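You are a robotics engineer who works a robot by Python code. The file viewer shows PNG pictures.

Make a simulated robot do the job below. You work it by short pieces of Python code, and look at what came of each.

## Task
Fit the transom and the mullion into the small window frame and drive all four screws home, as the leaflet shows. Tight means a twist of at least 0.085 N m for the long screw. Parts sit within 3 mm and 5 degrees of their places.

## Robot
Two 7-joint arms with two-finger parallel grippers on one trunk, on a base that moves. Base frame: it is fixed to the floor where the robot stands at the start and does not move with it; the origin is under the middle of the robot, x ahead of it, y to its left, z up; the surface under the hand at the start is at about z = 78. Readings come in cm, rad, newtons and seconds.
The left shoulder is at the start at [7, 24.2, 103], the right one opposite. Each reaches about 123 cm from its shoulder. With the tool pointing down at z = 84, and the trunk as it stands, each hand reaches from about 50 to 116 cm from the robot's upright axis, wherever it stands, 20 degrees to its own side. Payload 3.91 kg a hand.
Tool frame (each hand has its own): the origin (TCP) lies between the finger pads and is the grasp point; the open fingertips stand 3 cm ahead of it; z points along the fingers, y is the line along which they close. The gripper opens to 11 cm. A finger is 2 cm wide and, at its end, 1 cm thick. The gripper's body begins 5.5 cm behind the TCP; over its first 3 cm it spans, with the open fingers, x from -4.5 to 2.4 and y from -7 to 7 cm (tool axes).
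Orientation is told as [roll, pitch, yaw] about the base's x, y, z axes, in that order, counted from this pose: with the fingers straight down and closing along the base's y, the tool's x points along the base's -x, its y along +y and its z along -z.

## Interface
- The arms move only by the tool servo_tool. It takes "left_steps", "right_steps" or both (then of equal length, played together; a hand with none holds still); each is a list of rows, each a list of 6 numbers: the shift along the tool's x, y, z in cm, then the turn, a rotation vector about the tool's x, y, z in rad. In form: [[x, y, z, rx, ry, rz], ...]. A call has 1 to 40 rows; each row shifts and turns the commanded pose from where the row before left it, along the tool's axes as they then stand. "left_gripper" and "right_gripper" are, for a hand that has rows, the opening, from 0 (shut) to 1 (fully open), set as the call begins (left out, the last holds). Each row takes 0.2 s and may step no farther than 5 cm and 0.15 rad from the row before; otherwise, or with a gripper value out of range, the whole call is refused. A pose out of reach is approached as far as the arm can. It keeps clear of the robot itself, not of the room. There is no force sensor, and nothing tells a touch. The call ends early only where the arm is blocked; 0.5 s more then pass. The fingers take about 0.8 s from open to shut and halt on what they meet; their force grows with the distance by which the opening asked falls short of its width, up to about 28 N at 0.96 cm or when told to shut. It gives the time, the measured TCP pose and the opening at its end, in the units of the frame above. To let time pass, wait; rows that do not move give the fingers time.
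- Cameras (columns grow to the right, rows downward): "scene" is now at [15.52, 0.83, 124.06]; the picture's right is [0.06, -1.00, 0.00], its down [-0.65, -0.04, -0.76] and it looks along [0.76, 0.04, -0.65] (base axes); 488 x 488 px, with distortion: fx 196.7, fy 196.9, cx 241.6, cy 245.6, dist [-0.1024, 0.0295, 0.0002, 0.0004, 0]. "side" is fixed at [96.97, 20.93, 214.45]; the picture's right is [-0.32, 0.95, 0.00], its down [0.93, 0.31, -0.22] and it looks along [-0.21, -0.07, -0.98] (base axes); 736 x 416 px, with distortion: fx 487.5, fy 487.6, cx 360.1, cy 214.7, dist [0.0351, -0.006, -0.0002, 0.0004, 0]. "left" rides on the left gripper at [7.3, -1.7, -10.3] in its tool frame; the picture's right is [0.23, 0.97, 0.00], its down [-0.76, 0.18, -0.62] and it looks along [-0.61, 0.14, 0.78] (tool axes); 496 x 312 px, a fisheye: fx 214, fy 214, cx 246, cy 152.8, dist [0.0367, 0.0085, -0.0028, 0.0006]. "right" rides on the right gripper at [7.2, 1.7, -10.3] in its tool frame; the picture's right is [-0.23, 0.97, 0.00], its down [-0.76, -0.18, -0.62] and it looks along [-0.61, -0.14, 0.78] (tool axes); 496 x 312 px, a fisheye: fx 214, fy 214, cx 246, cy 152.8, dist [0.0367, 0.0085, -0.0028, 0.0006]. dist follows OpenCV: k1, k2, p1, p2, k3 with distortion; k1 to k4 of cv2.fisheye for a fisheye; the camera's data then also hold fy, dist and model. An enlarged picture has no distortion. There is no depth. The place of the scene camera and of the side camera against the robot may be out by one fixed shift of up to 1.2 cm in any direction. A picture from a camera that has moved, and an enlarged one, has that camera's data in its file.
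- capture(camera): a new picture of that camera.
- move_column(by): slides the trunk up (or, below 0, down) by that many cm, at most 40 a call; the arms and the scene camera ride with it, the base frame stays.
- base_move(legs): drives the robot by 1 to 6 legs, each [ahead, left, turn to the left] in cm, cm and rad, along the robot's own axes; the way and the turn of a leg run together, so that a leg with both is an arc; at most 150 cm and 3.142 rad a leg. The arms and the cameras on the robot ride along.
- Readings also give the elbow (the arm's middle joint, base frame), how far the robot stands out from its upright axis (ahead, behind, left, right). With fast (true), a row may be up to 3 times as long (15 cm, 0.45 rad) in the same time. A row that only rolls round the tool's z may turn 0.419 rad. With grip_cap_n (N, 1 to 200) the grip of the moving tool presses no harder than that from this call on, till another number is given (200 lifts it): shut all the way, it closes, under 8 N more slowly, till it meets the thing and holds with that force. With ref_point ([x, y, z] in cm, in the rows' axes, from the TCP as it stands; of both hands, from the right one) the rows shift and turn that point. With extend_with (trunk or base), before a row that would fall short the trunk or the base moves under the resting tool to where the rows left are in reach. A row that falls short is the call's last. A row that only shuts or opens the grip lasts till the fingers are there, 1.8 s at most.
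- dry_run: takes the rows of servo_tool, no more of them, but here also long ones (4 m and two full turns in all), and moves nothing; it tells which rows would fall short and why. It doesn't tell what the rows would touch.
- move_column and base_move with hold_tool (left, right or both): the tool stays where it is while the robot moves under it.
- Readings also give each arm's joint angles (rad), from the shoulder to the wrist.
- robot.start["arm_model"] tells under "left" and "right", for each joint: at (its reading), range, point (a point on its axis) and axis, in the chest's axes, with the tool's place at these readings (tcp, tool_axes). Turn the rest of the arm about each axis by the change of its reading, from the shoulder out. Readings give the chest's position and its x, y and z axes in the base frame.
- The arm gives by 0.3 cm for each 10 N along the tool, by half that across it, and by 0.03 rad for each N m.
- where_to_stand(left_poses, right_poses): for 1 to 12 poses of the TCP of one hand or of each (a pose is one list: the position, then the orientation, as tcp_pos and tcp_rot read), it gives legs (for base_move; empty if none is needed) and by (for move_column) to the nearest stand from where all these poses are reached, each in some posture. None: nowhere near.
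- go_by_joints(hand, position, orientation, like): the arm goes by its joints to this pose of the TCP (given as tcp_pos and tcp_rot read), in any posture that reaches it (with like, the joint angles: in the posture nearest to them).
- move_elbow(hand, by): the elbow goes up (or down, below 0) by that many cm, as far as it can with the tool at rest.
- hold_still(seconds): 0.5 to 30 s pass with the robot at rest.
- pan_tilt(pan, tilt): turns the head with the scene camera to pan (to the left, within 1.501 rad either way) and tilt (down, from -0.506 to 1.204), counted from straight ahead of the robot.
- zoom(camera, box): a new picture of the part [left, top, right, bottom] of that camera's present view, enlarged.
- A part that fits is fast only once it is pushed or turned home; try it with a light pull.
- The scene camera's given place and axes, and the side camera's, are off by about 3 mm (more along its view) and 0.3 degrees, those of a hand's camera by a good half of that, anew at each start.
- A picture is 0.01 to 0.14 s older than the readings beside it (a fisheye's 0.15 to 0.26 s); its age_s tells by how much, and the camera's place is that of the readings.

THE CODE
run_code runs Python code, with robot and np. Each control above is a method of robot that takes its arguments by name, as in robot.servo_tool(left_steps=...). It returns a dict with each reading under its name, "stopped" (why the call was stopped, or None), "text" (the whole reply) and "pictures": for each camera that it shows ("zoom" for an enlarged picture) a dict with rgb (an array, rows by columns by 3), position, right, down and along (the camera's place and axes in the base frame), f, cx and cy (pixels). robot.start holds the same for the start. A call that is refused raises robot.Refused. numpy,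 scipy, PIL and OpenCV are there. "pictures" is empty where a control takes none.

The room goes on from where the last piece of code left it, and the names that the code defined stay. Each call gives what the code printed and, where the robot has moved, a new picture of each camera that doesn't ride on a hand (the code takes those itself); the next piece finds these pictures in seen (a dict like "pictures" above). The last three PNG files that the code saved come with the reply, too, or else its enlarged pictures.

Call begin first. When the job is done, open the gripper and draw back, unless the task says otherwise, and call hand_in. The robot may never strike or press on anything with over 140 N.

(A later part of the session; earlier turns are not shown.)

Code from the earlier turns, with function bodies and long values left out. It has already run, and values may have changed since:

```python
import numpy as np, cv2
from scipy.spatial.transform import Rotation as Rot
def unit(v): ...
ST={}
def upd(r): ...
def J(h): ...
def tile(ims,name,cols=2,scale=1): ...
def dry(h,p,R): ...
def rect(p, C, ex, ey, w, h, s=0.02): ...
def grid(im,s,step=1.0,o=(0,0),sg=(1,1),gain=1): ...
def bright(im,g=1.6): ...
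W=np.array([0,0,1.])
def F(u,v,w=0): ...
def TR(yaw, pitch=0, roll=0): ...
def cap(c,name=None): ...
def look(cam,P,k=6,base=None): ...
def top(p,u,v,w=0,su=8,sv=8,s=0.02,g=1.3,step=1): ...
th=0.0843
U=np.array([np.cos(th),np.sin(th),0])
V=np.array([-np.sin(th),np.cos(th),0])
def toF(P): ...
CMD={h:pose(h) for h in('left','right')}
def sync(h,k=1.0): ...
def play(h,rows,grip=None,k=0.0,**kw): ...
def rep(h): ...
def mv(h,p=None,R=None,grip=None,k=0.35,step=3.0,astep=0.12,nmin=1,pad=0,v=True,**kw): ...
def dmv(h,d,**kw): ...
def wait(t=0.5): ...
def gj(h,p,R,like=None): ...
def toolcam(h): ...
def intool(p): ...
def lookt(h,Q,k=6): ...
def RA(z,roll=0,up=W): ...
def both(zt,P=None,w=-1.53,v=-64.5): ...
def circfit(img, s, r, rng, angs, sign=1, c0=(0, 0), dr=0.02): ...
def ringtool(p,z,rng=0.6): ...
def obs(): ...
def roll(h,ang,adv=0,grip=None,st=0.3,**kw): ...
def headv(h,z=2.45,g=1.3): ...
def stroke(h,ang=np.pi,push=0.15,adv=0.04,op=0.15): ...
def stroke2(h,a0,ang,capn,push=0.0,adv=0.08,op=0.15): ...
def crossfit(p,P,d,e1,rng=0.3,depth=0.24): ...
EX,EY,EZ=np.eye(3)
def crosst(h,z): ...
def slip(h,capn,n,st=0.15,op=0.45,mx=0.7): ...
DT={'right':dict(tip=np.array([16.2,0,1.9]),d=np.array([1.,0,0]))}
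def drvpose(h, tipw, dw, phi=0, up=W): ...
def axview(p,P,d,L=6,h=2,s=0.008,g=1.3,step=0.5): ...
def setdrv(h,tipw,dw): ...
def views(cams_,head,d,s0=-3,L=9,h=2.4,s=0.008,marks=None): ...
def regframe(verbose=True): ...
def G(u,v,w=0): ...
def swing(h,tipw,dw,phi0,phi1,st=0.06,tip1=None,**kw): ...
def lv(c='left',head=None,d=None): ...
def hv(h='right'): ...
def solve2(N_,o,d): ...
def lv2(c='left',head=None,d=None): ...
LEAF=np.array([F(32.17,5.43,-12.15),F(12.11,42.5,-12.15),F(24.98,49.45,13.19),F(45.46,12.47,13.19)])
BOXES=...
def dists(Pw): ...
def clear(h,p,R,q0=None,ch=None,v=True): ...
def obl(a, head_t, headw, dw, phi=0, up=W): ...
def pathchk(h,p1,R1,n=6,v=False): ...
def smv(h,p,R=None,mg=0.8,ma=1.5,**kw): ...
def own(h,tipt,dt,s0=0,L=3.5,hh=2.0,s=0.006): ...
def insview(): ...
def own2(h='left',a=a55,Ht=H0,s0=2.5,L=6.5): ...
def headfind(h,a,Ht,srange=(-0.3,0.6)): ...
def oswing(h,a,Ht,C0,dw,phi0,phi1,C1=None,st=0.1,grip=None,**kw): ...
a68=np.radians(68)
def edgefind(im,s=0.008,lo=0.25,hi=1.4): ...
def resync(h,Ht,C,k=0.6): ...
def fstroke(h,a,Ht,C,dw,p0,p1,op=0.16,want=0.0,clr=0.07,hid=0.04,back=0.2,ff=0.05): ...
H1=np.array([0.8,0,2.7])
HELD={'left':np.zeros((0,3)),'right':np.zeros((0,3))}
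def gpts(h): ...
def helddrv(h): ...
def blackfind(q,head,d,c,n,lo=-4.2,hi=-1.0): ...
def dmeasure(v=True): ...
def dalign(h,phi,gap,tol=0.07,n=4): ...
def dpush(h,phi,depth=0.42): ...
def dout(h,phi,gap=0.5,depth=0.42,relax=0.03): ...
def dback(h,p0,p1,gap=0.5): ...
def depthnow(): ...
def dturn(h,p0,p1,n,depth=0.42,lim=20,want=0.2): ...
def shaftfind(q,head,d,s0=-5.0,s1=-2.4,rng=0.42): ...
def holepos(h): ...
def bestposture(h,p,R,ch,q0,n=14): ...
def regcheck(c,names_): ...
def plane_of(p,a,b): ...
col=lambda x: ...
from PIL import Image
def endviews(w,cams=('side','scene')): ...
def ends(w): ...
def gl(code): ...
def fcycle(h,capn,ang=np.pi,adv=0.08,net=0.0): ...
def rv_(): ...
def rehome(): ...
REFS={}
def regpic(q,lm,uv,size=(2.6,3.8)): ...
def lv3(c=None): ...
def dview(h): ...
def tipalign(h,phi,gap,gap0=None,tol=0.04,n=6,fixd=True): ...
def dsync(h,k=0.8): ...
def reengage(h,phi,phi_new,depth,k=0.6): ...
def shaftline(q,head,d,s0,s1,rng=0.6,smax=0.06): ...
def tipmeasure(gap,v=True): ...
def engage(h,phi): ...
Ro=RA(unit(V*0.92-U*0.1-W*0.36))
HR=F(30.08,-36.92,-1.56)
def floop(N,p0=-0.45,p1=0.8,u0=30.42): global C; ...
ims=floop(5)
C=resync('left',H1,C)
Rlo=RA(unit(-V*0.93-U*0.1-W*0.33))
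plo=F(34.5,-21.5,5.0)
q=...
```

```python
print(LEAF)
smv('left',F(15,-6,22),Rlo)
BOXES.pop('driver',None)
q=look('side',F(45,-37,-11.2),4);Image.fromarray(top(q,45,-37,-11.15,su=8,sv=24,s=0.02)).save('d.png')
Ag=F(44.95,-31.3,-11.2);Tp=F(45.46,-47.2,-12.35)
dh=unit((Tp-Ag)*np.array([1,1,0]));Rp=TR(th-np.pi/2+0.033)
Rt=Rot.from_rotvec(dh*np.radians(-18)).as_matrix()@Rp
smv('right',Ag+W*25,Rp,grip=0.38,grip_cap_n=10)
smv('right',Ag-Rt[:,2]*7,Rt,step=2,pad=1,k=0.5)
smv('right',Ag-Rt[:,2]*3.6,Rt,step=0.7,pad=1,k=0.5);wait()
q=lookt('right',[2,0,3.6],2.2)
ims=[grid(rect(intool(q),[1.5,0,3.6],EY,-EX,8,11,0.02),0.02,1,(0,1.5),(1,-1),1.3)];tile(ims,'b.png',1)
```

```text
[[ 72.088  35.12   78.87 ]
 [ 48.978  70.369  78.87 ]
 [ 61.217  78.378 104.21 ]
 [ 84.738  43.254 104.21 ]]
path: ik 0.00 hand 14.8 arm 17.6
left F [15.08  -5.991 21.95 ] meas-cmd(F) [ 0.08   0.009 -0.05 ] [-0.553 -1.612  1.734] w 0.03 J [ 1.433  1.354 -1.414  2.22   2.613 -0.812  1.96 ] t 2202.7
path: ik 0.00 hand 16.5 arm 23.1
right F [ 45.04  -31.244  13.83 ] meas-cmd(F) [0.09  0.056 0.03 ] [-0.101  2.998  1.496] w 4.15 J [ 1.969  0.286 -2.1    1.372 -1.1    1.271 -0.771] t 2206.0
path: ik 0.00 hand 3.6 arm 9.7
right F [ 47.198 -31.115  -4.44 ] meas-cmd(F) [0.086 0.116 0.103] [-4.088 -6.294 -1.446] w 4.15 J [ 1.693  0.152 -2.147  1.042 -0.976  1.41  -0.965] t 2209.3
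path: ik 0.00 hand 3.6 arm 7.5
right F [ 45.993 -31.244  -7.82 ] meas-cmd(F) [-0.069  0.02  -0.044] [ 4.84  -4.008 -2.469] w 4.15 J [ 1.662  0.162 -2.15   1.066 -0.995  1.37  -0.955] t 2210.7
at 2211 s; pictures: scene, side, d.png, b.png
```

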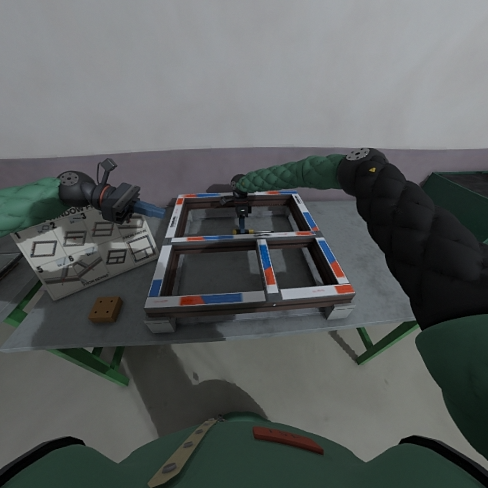

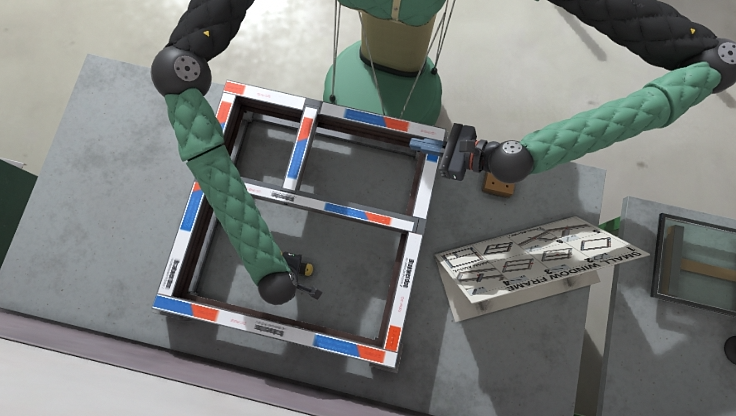

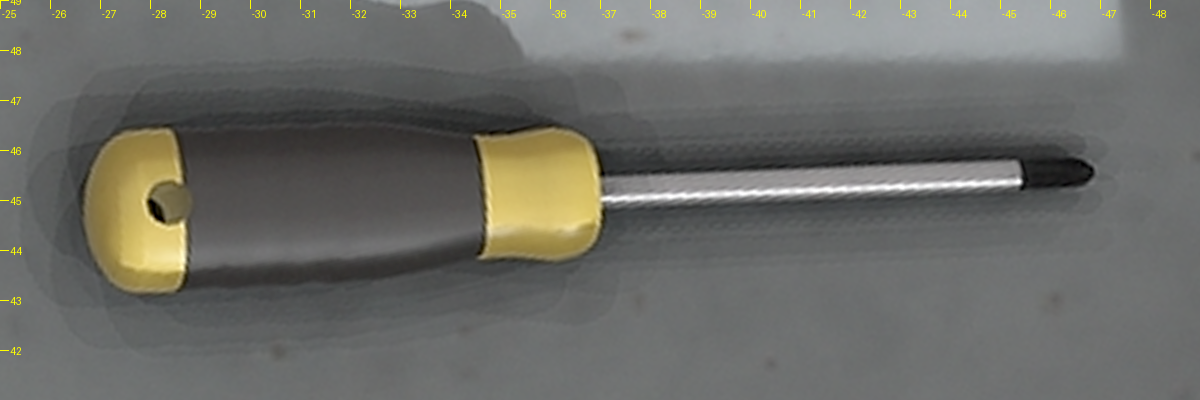

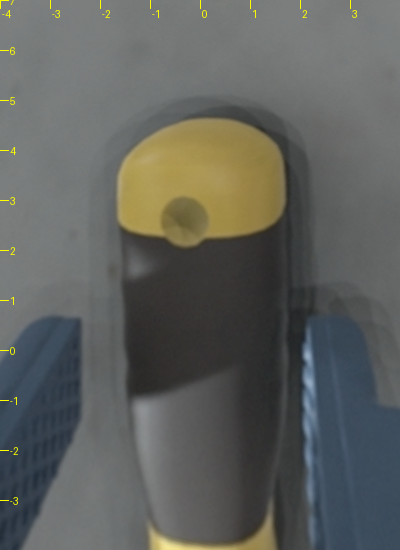

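```python
play('right',[[0.15,0.02,0.6,0,0,0],[0.1,0.0,0.58,0,0,0],[0.]*6],0.36);wait();rep('right')
play('right',[[0.]*6]*8,0);print(ST['right_grip_width'])
p_,R_=CMD['right'];Ac=p_+R_@np.array([0,0,2.4])
mv('right',Ac+W*0.15-Rp[:,2]*2.4,Rp,astep=0.05,k=0.3,pad=1);print(ST['right_grip_width'])
w_=toF(CMD['right'][0])[2]
dmv('right',(0,0,-9.65-w_),step=0.15,pad=2);wait();rep('right')
dmv('right',(0,0,0.45),step=0.15,pad=1);wait();sync('right',0.6)
setdrv('right',Tp+W*0.1,Tp-Ag);helddrv('right')
dmv('right',(0,0,3),step=0.6);dmv('right',(0,0,16),step=1.5,pad=1)
BT=[4.0,0,0.5]
wait(1.5);print(holepos('right'),ST['right_grip_width'])
p_,R_=CMD['right'];t_=p_+R_@DT['right']['tip'];d_=R_@DT['right']['d']
ims,N_=views(['side','scene'],t_,d_,-4.5,11,3.4,0.011);tile(ims,'b.png',1)
Image.fromarray(bright(lookt('right',BT,6),1.3)).save('c.png')
```

```text
right F [ 45.669 -31.046  -8.94 ] meas-cmd(F) [-0.008 -0.034 -0.013] [-2.8    4.834  0.78 ] w 4.2 J [ 1.648  0.157 -2.152  1.059 -0.998  1.367 -0.953] t 2212.9
3.26
right F [ 44.934 -30.954  -8.75 ] meas-cmd(F) [-0.006  0.076 -0.089] [4.826 5.168 2.509] w 3.25 J [ 1.738  0.229 -2.208  1.314 -1.218  1.04  -0.749] t 2217.0
3.25
right F [ 45.042 -31.094  -9.2  ] meas-cmd(F) [ 0.104 -0.087  0.45 ] [2.483 0.584 0.746] w 3.17 J [ 1.73   0.227 -2.21   1.306 -1.222  1.038 -0.752] t 2218.9
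right F [ 45.042 -31.094  -9.21 ] meas-cmd(F) [ 0.104 -0.087  0.44 ] [4.482 0.652 0.747] w 3.18 J [ 1.73   0.227 -2.21   1.306 -1.222  1.038 -0.752] t 2219.4
right F [ 45.022 -31.092  -9.21 ] meas-cmd(F) [ 0.085 -0.085 -0.01 ] [4.413 2.651 0.754] w 3.18 J [ 1.731  0.229 -2.208  1.311 -1.223  1.038 -0.749] t 2220.3
{'tip': array([-16.211,  -0.06 ,   2.91 ]), 'd': array([-0.998, -0.002,  0.068])}
right F [ 44.923 -31.083  -6.28 ] meas-cmd(F) [-0.052 -0.075 -0.008] [0.694 3.025 2.31 ] w 3.18 J [ 1.763  0.241 -2.192  1.332 -1.213  1.066 -0.747] t 2222.3
right F [ 44.903 -31.082   9.73 ] meas-cmd(F) [-0.072 -0.073  0.002] [0.765 1.027 2.301] w 3.18 J [ 1.944  0.276 -2.131  1.375 -1.103  1.22  -0.773] t 2224.8
(np.float64(-1.0), np.float64(195.95000000000005), np.float64(286.5), np.int32(177)) 3.18
side n [ 0.994  0.039 -0.1  ] cam [ 55.744 -10.379 123.904]
scene n [ 0.478 -0.048  0.877] cam [-28.503 -24.973  48.325]
at 2226 s; pictures: scene, side, b.png, c.png
```

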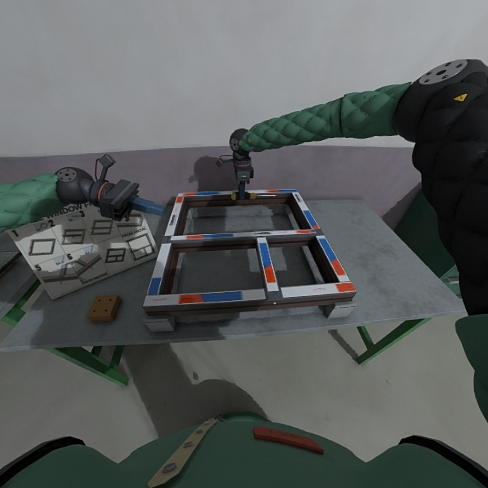

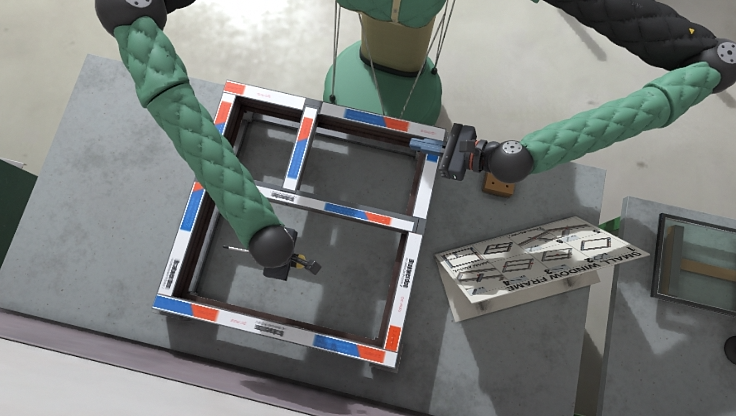

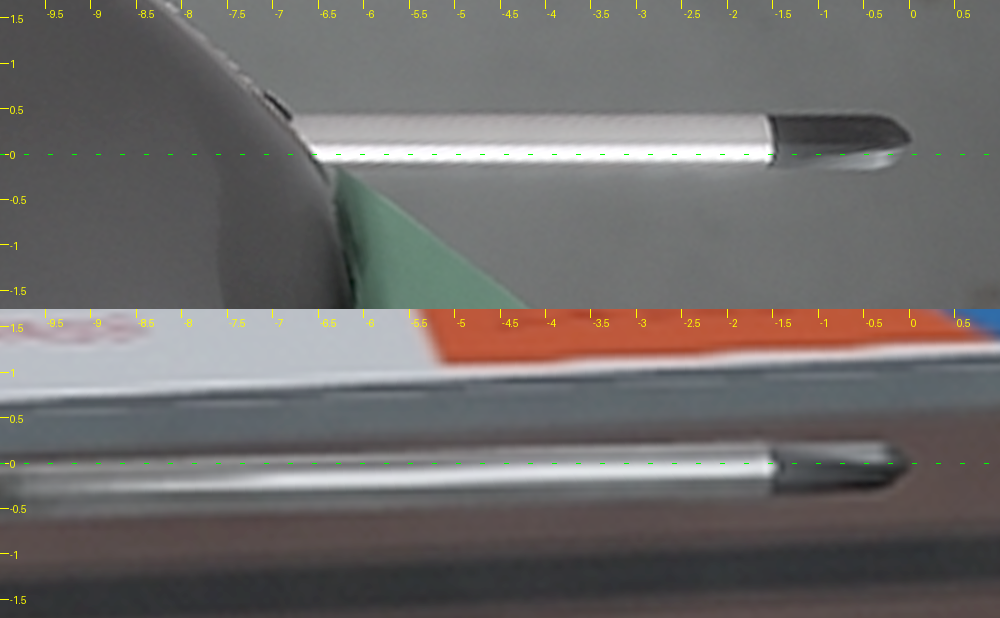

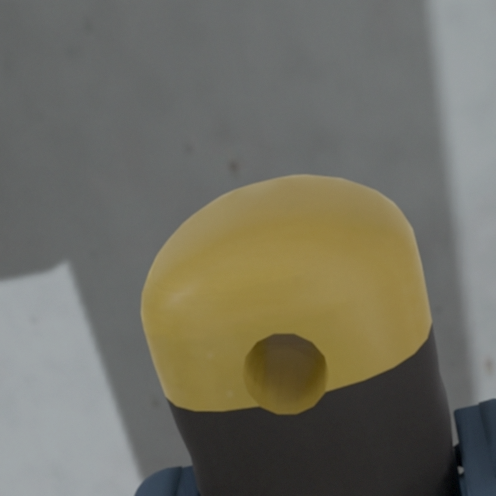

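```python
HEADR=HR+U*0.42
p_,R_=drvpose('right',HEADR+U*2.5+W*10,-U,0);smv('right',p_,R_,astep=0.07,step=2)
p_,R_=drvpose('right',HEADR+U*2.5,-U,0);smv('right',p_,R_,step=1.2,pad=1,k=0.5)
smv('left',F(32,-17,14),Rlo)
smv('left',plo,Rlo,ma=3);wait();sync('left')
ims,N_=views(['left','side'],HEADR,-U,-4,11,2.4,0.009);tile(ims,'b.png',1)
Image.fromarray(cv2.resize(bright(cap('left'),1.2),(992,624))).save('c.png')
REFS['rear']=look('side',F(28,-35,0),6)
ql=look('left',F(28,-35,0),5)
tile([top(REFS['rear'],28,-35,0,su=7,sv=9,s=0.015),top(ql,28,-35,0,su=7,sv=9,s=0.015)],'d.png',2)
```

```text
path: ik 0.00 hand 10.0 arm 19.1
right F [ 49.373 -36.849  10.31 ] meas-cmd(F) [0.002 0.1   0.068] [-5.117 -0.987  2.704] w 3.18 J [ 1.946  0.258 -2.217  1.215 -0.977  1.281  0.642] t 2231.4
path: ik 0.00 hand 6.3 arm 15.8
right F [ 49.445 -36.835   0.34 ] meas-cmd(F) [0.073 0.114 0.098] [-5.116 -0.992  4.704] w 3.18 J [ 1.812  0.267 -2.178  1.201 -1.091  1.22   0.674] t 2233.6
path: ik 0.00 hand 11.6 arm 12.2
left F [ 32.055 -17.09   13.89 ] meas-cmd(F) [ 0.055 -0.09  -0.11 ] [-0.129  2.354 -2.583] w 0.03 J [ 1.381  0.969 -1.435  1.85   2.532 -0.792  1.934] t 2236.3
path: ik 0.00 hand 2.6 arm 5.8
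left F [ 34.591 -21.399   5.   ] meas-cmd(F) [ 0.091  0.101 -0.   ] [-1.193  1.796 -1.697] w 0.03 J [ 1.271  0.859 -1.457  1.745  2.508 -0.744  1.824] t 2238.2
left n [-0.    -0.605  0.796] cam [ 36.916 -14.387  15.572]
side n [ 0.     0.978 -0.207] cam [ 55.744 -10.379 123.904]
at 2239 s; pictures: scene, side, b.png, c.png, d.png
```

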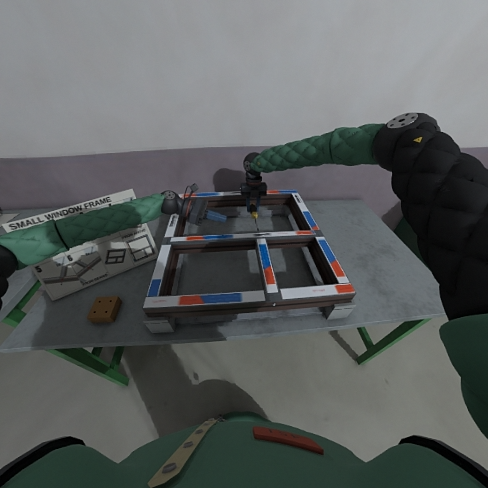

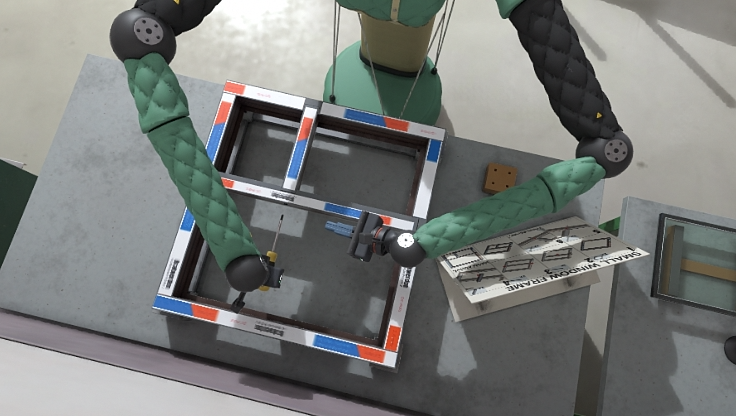

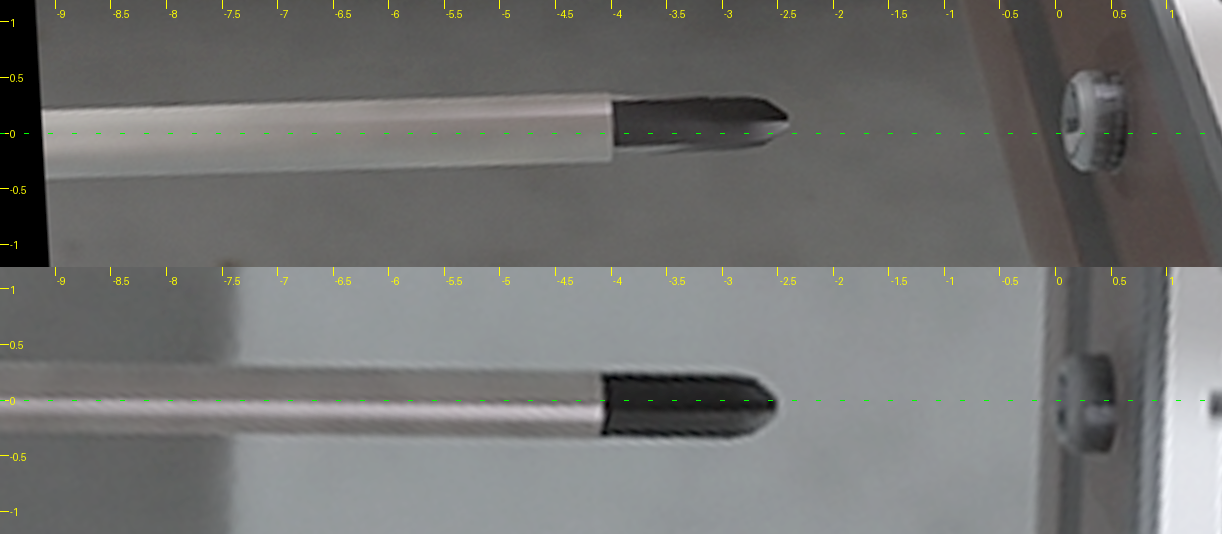

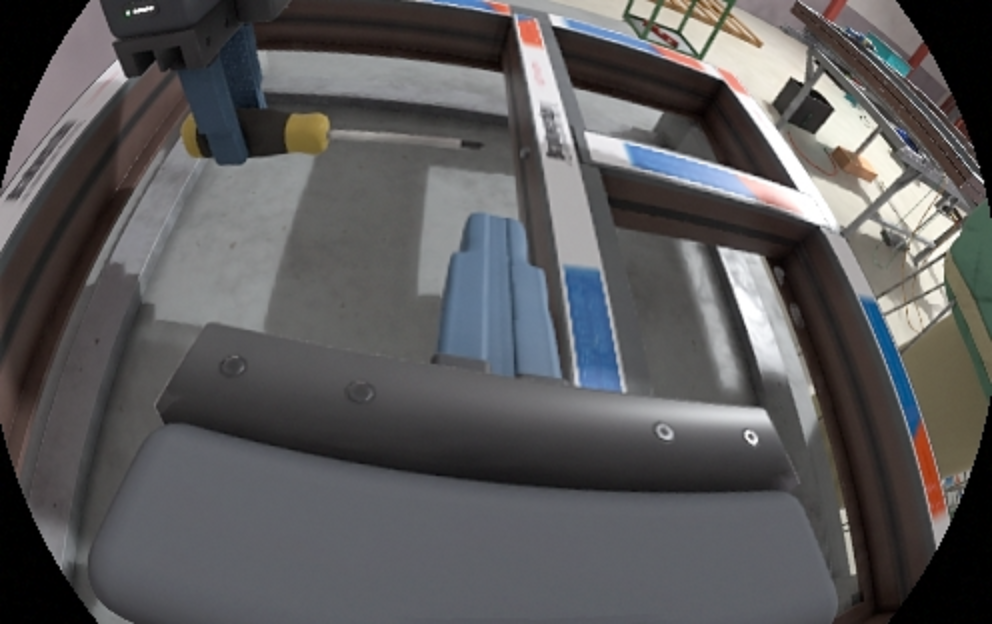

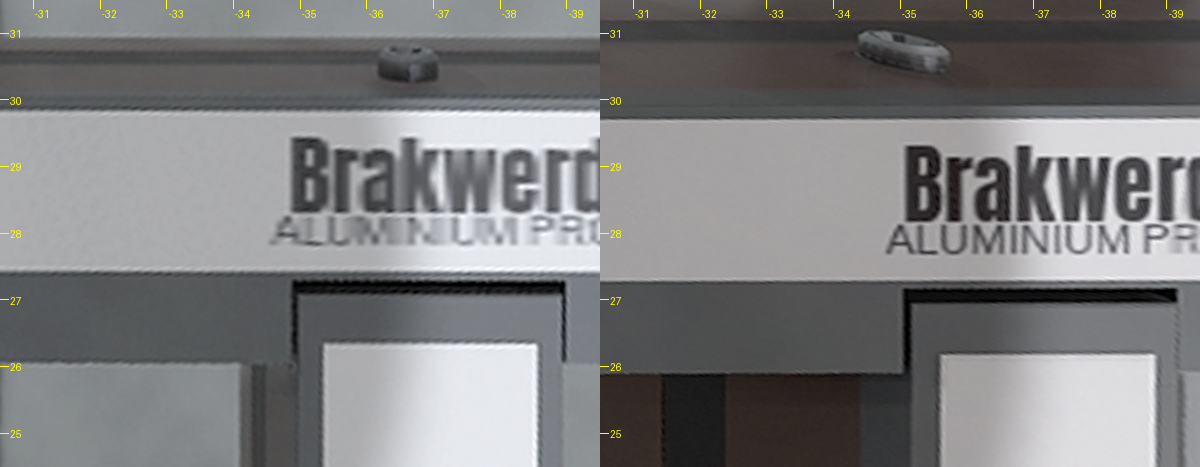

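```python
r=robot.move_elbow(hand='left',by=10);upd(r);print(ST['left_elbow']);wait();sync('left');clear('left',*CMD['left'])
SITE=dict(head=HEADR,d=-U,cams=['left','side'],reg=('rear',(28.6,-36.0),(2.2,2.8)),depth=0.5)
for c_ in('left','side'):
    q=look(c_,HEADR,6);q2=regpic(q,*SITE['reg']);print(np.array([U,V,W])@(q2['position']-q['position']),q2['m'])
tile([lv3('left'),lv3('side')],'b.png',2)
```

```text
[43.16, 62.2, 116.57]
q [ 1.498  0.84  -1.786  1.716  2.832 -0.678  1.573] e0.00 hand transom 2.6 arm left 5.8
[0.157 0.221 0.   ] 0.9468782544136047
[0.002 0.002 0.   ] 0.9937345385551453
at 2241 s; pictures: scene, side, b.png
```

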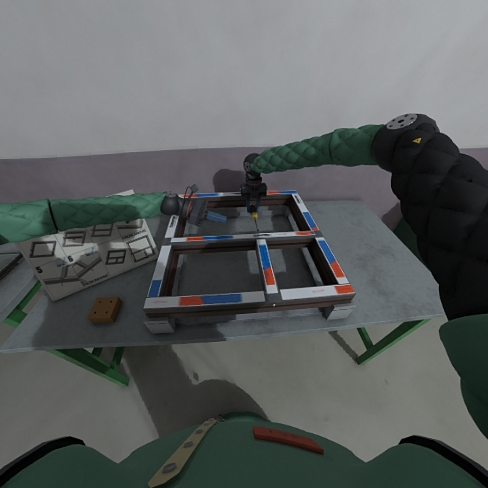

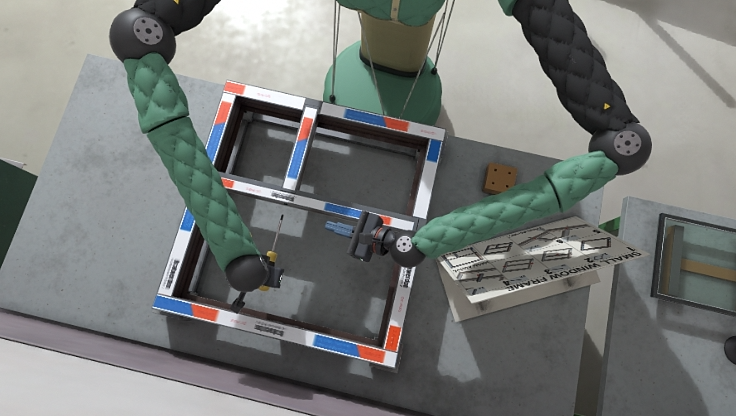

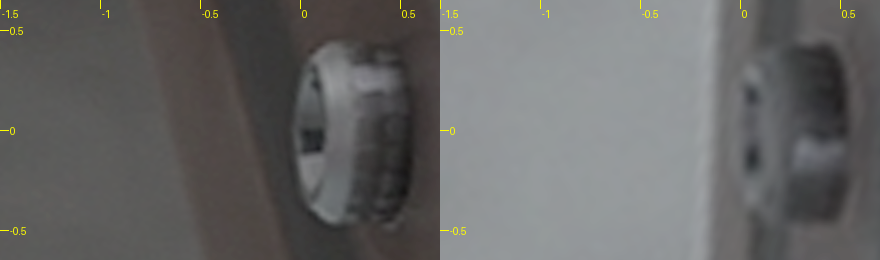

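```python
HEADR=HEADR-U*0.055-V*0.029-W*0.041;SITE['head']=HEADR
dsync('right',0.7)
swing('right',HEADR+U*2.5,-U,0,-0.62,0.07,tip1=HEADR+U*1.2);wait();dsync('right',0.7)
ims=tipalign('right',-0.62,1.0,1.2,tol=0.08,n=3);print(DT['right']);tile(ims,'b.png',1)
```

```text
tip off [-0.072 -0.04 ] ax -1.20 e [ 0.    -0.071 -0.144] slope [-0.    -0.019  0.029] sc [0.05  0.043]
tip off [-0.067  0.05 ] ax -0.98 e [-0.     0.039 -0.055] slope [-0.     0.001 -0.004] sc [0.05  0.045]
{'tip': array([-16.291,   0.074,   3.051]), 'd': array([-0.999, -0.003,  0.033])}
at 2245 s; pictures: scene, side, b.png
```

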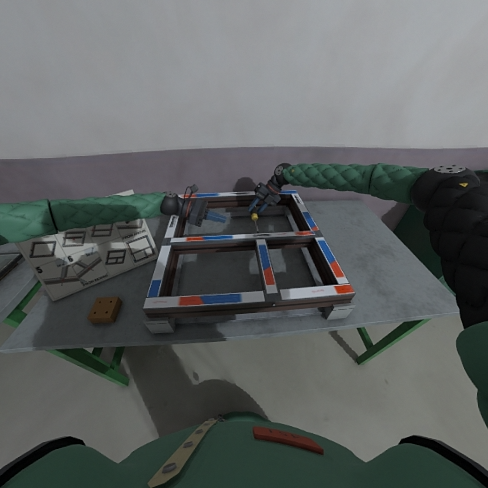

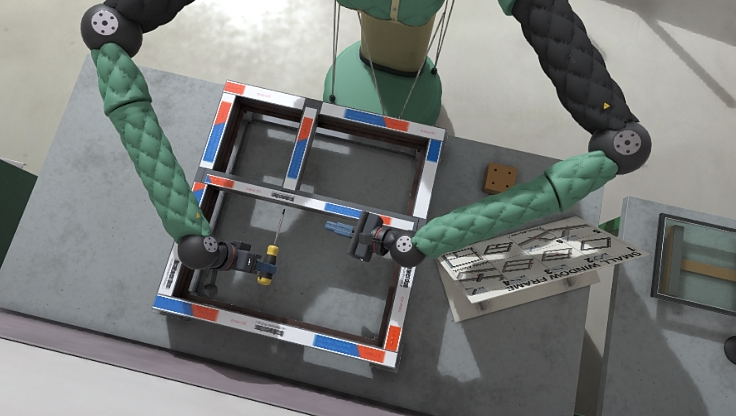

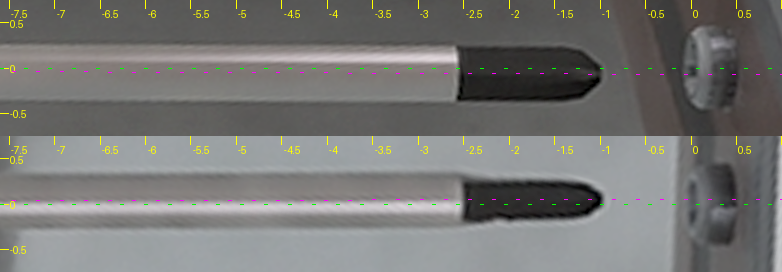

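```python
ims,ax=engage('right',-0.62)
tile(ims,'b.png',2);Image.fromarray(dview('right')).save('c.png')
```

```text
tip off [ 0.005 -0.038] ax -0.26 e [-0.    -0.045 -0.028] slope [ 0.     0.001 -0.004] sc [0.05  0.048]
tip off [-0.043  0.05 ] ax -0.17 e [-0.     0.047 -0.019] slope [ 0.     0.001 -0.004] sc [0.05  0.048]
tip off [-0.043  0.05 ] ax -0.17 e [ 0.     0.047 -0.019] slope [ 0.     0.001 -0.004] sc [0.05  0.048]
tip off [ 0.029 -0.054] ax -0.19 e [ 0.    -0.057 -0.007] slope [-0.     0.001 -0.004] sc [0.05  0.048]
tip off [-0.019  0.034] ax -0.21 e [-0.     0.035  0.002] slope [ 0.     0.001 -0.004] sc [0.05  0.048]
tip off [ 0.014 -0.008] ax 0.27 e [-0.    -0.005  0.014] slope [-0.     0.004 -0.006] sc [0.05 0.05]
tip off [ 0.01  -0.018] ax 0.27 e [-0.    -0.018 -0.002] slope [ 0.     0.006 -0.012] sc [0.05 0.05]
right F [ 46.553 -38.517   0.56 ] meas-cmd(F) [ 0.239 -0.191 -0.01 ] [ 3.758 -4.114 -6.264] w 3.18 J [ 1.628  0.55  -1.885  1.353 -0.873  0.97   0.433] t 2253.6
{'tip': array([-16.275,   0.095,   3.105]), 'd': array([-0.999, -0.003,  0.033])} (np.float64(1.5), np.float64(194.85000000000002), np.float64(284.5), np.int32(178))
at 2254 s; pictures: scene, side, b.png, c.png
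```

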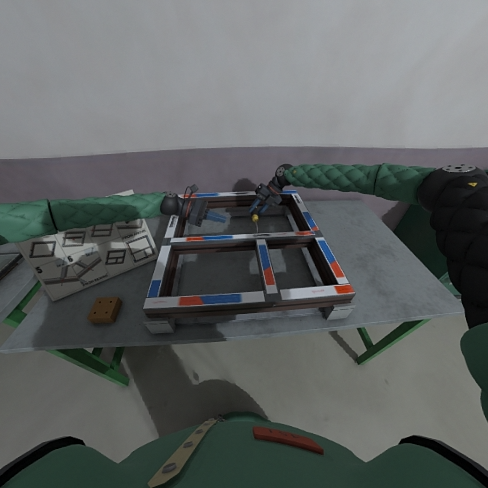

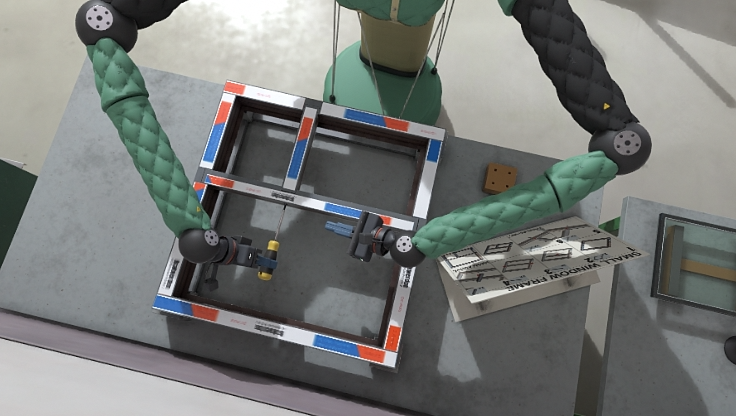

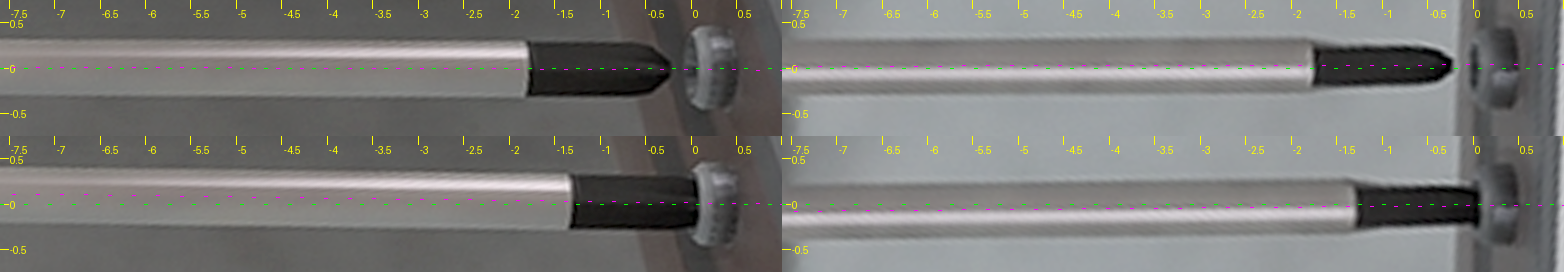

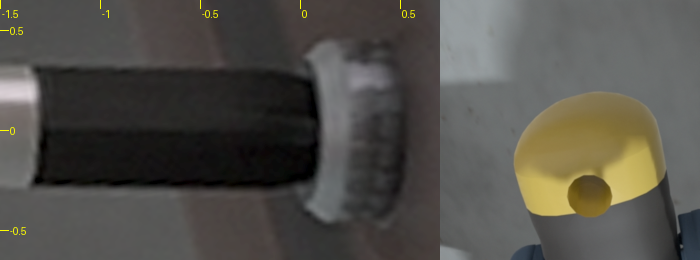

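```python
ims,phi=dturn('right',-0.62,0.1,6,depth=0.48,want=0.1,lim=18)
tile(ims,'b.png',2)
```

```text
[  1.5 194.9 284.5 178. ]
phi -0.50 hole [-1.5  2.   1.  -3. ] w 3.18 lag 1.8 ax 0.28 tip 0.25 off -0.01 cmd 0.48
phi -0.38 hole [-1.5  1.6  1.  -5. ] w 3.18 lag 8.7 ax 0.37 tip 0.25 off -0.02 cmd 0.48
phi -0.26 hole [-0.5  1.6  0.5 -7. ] w 3.18 lag 4.8 ax 0.21 tip 0.26 off -0.02 cmd 0.48
phi -0.14 hole [-2.   1.6 -0.5 -8. ] w 3.18 lag 4.8 ax 0.18 tip 0.27 off 0.02 cmd 0.48
phi -0.02 hole [ -2.5   1.1   0.  -10. ] w 3.18 lag 0.9 ax 0.17 tip 0.26 off -0.02 cmd 0.48
phi 0.10 hole [ -3.5   1.6   1.  -12. ] w 3.18 lag 7.0 ax 0.07 tip 0.26 off -0.02 cmd 0.48
at 2262 s; pictures: scene, side, b.png
```

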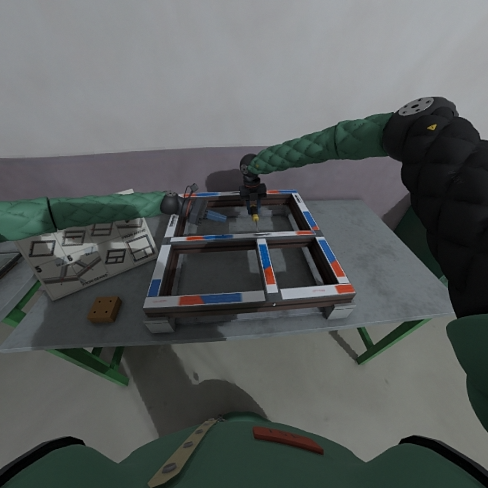

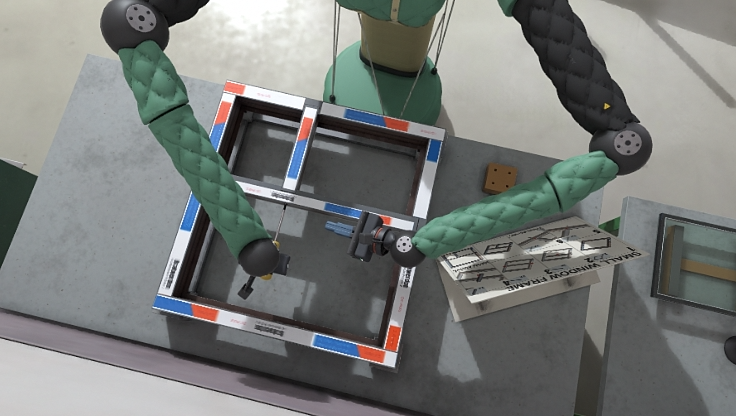

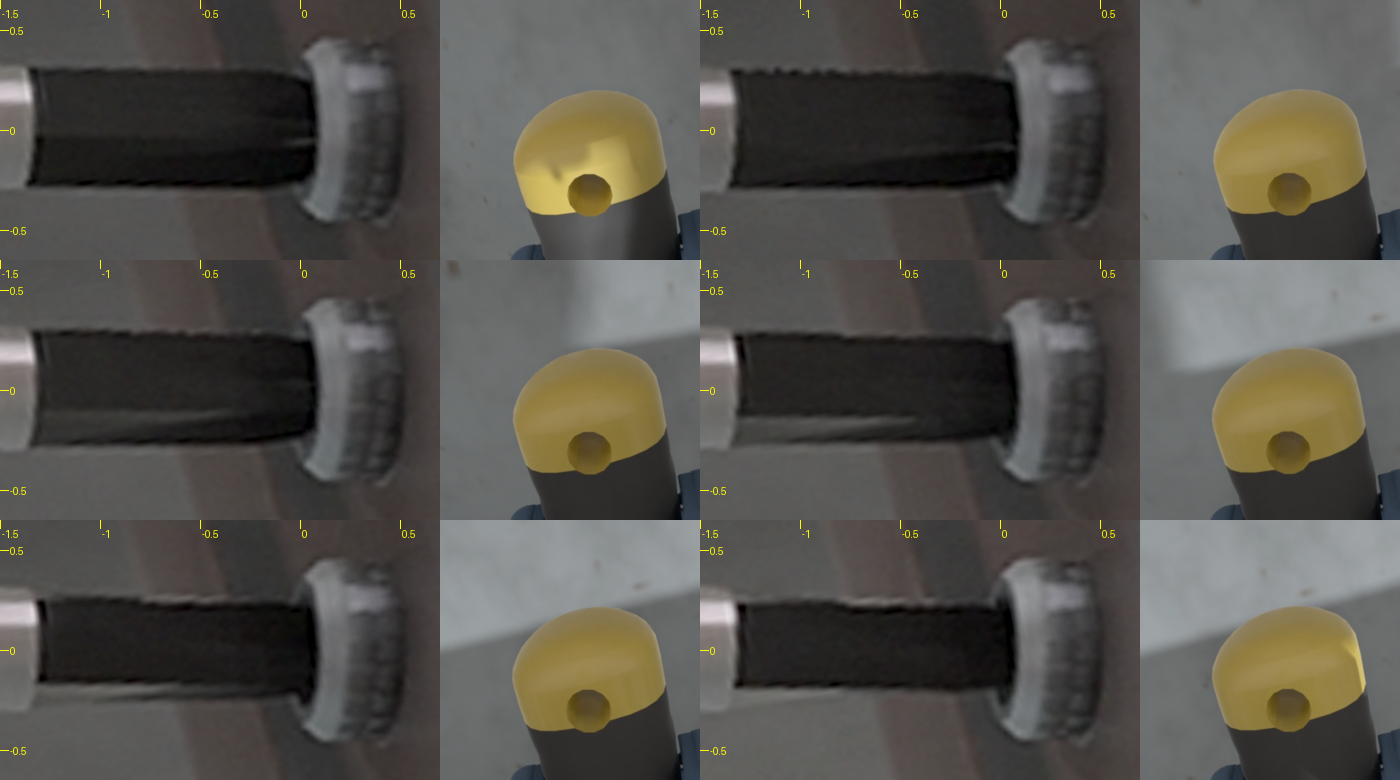

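```python
phi=dout('right',0.1,gap=0.5,depth=0.48);wait();dsync('right',0.6)
dback('right',phi,-0.9,gap=0.6);dsync('right',0.6)
ims=tipalign('right',-0.9,0.8,0.9,tol=0.1,n=3)
ims,ax=engage('right',-0.9)
tile(ims,'b.png',2);Image.fromarray(dview('right')).save('c.png')
```

```text
right F [ 47.658 -38.972  -0.17 ] meas-cmd(F) [ 0.187 -0.087 -0.193] [ 4.603  3.398 -2.747] w 3.18 J [ 1.464  0.588 -1.688  1.281 -0.712  0.99   0.237] t 2267.6
tip off [ 0.035 -0.064] ax -0.86 e [-0.    -0.067 -0.006] slope [-0.     0.006  0.003] sc [0.046 0.047]
tip off [-0.003  0.008] ax -0.22 e [-0.     0.009  0.003] slope [-0.     0.005 -0.001] sc [0.044 0.048]
tip off [0.    0.013] ax 0.28 e [0.    0.016 0.012] slope [ 0.     0.01  -0.005] sc [0.045 0.049]
tip off [-0.002  0.006] ax 0.36 e [-0.     0.007  0.004] slope [ 0.     0.008 -0.003] sc [0.045 0.049]
right F [ 46.394 -38.855   0.06 ] meas-cmd(F) [0.186 0.02  0.144] [ 2.792 -2.697 -4.053] w 3.18 J [ 1.471  0.609 -1.707  1.326 -0.71   0.958  0.246] t 2272.4
{'tip': array([-16.171,  -0.01 ,   2.995]), 'd': array([-0.999, -0.   ,  0.033])} (np.float64(2.0), np.float64(194.3), np.float64(282.5), np.int32(168))
at 2272 s; pictures: scene, side, b.png, c.png
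```

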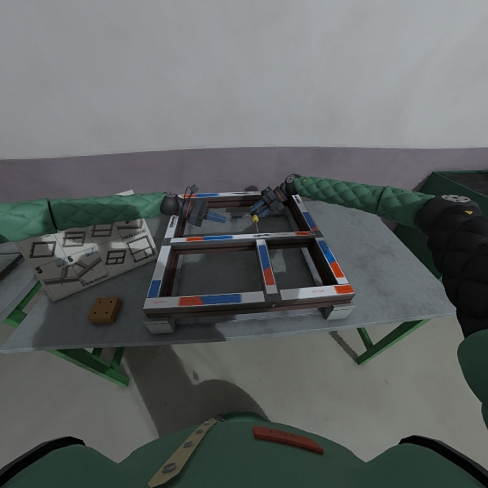

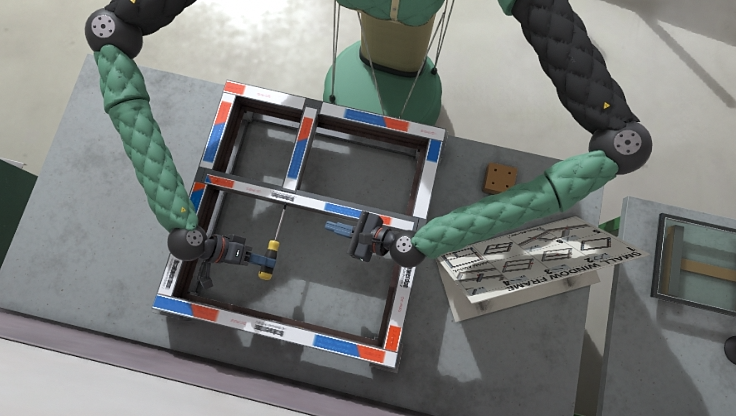

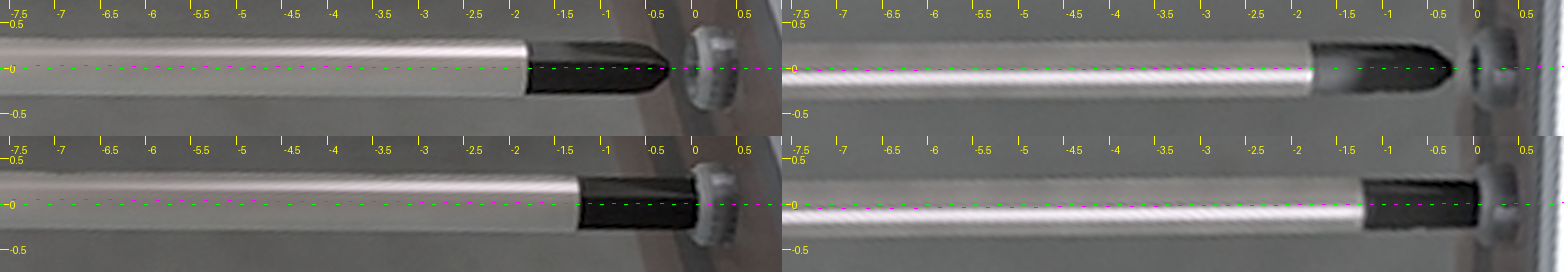

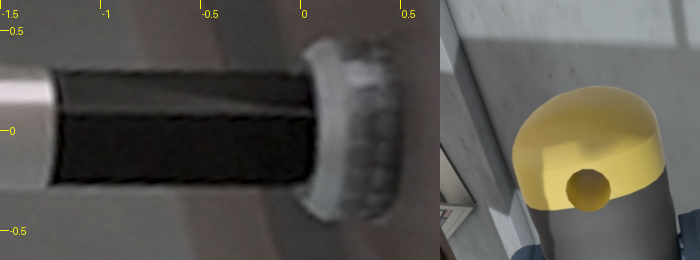

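```python
ims,phi=dturn('right',-0.9,0.0,6,depth=0.52,want=0.12,lim=18)
tile(ims,'b.png',2)
```

```text
[  2.  194.3 282.5 168. ]
no reg left 0.7199994325637817
no reg left 0.7200438380241394
phi -0.75 hole [-1.5  1.1 -0.5 -5. ] w 3.18 lag -3.2 ax 0.16 tip 0.48 off 0.11 cmd 0.52
phi -0.60 hole [-0.5  2.6 -2.5 -7. ] w 3.18 lag 1.8 ax 0.07 tip 0.36 off -0.02 cmd 0.52
phi -0.45 hole [ -3.    3.2  -1.  -11. ] w 3.18 lag 3.8 ax 0.07 tip 0.36 off -0.03 cmd 0.56
phi -0.30 hole [ -1.5   3.7  -2.  -13. ] w 3.18 lag -0.1 ax 0.15 tip 0.36 off -0.02 cmd 0.56
phi -0.15 hole [ -2.    2.2  -2.5 -15. ] w 3.18 lag 0.9 ax -0.01 tip 0.36 off -0.02 cmd 0.56
phi 0.00 hole [ -2.5   3.7  -2.  -16. ] w 3.18 lag 1.0 ax 0.06 tip 0.35 off -0.01 cmd 0.60
at 2282 s; pictures: scene, side, b.png
```

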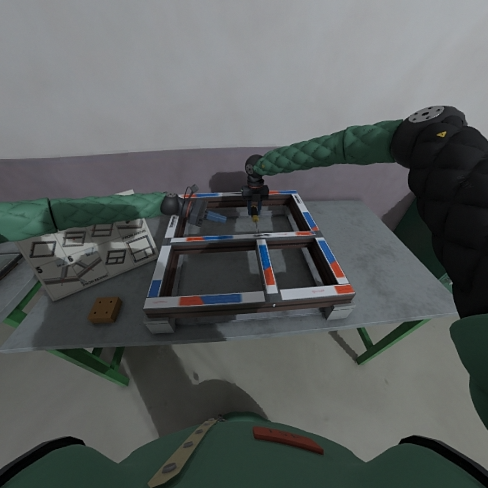

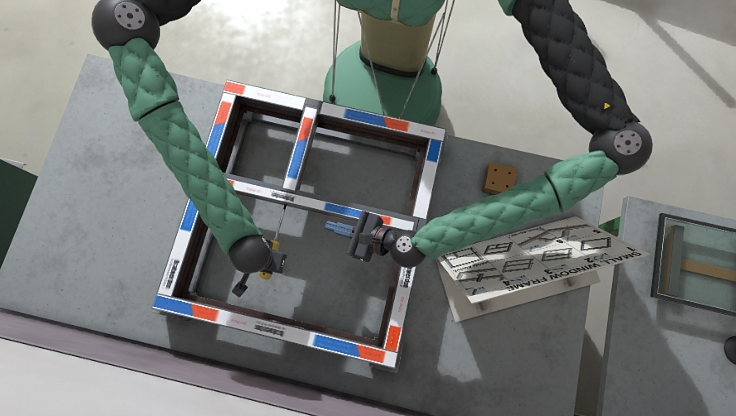

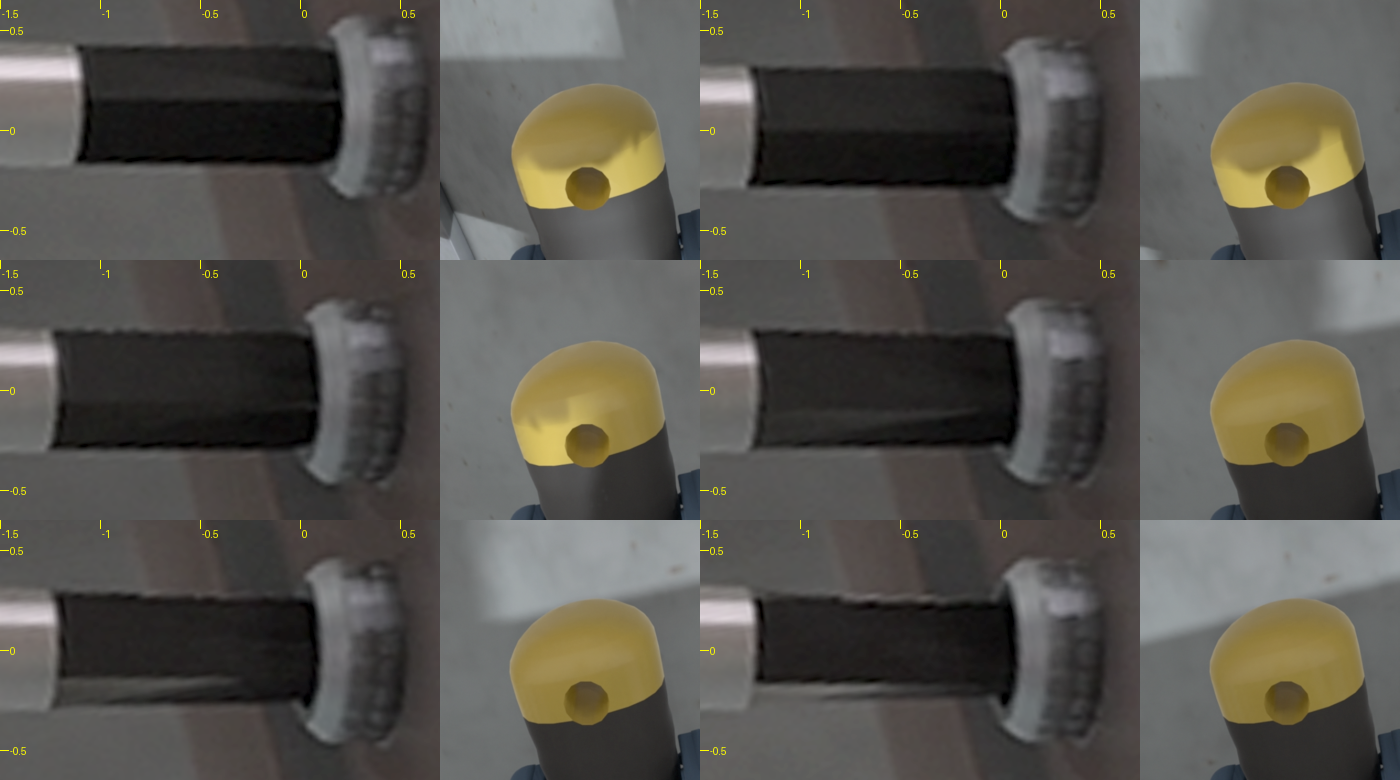

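```python
ims,phi=dturn('right',0.0,0.75,5,depth=0.62,want=0.1,lim=18)
tile(ims,'b.png',2)
```

```text
[ -0.5 198.  280.5 152. ]
phi 0.15 hole [ 0.  -0.9  1.5 -1. ] w 3.18 lag 0.1 ax 0.16 tip 0.35 off -0.01 cmd 0.62
phi 0.30 hole [-1.  -1.5  2.  -3. ] w 3.17 lag -1.9 ax 0.17 tip 0.36 off -0.02 cmd 0.62
phi 0.45 hole [-1.5 -0.9  1.5 -4. ] w 3.17 lag -1.8 ax 0.07 tip 0.37 off -0.02 cmd 0.62
phi 0.60 hole [-1.5 -0.4  0.5 -7. ] w 3.17 lag 2.2 ax 0.12 tip 0.37 off -0.03 cmd 0.62
phi 0.75 hole [  0.   -1.9   1.5 -10. ] w 3.17 lag 3.2 ax -0.07 tip 0.36 off -0.01 cmd 0.62
at 2290 s; pictures: scene, side, b.png
```

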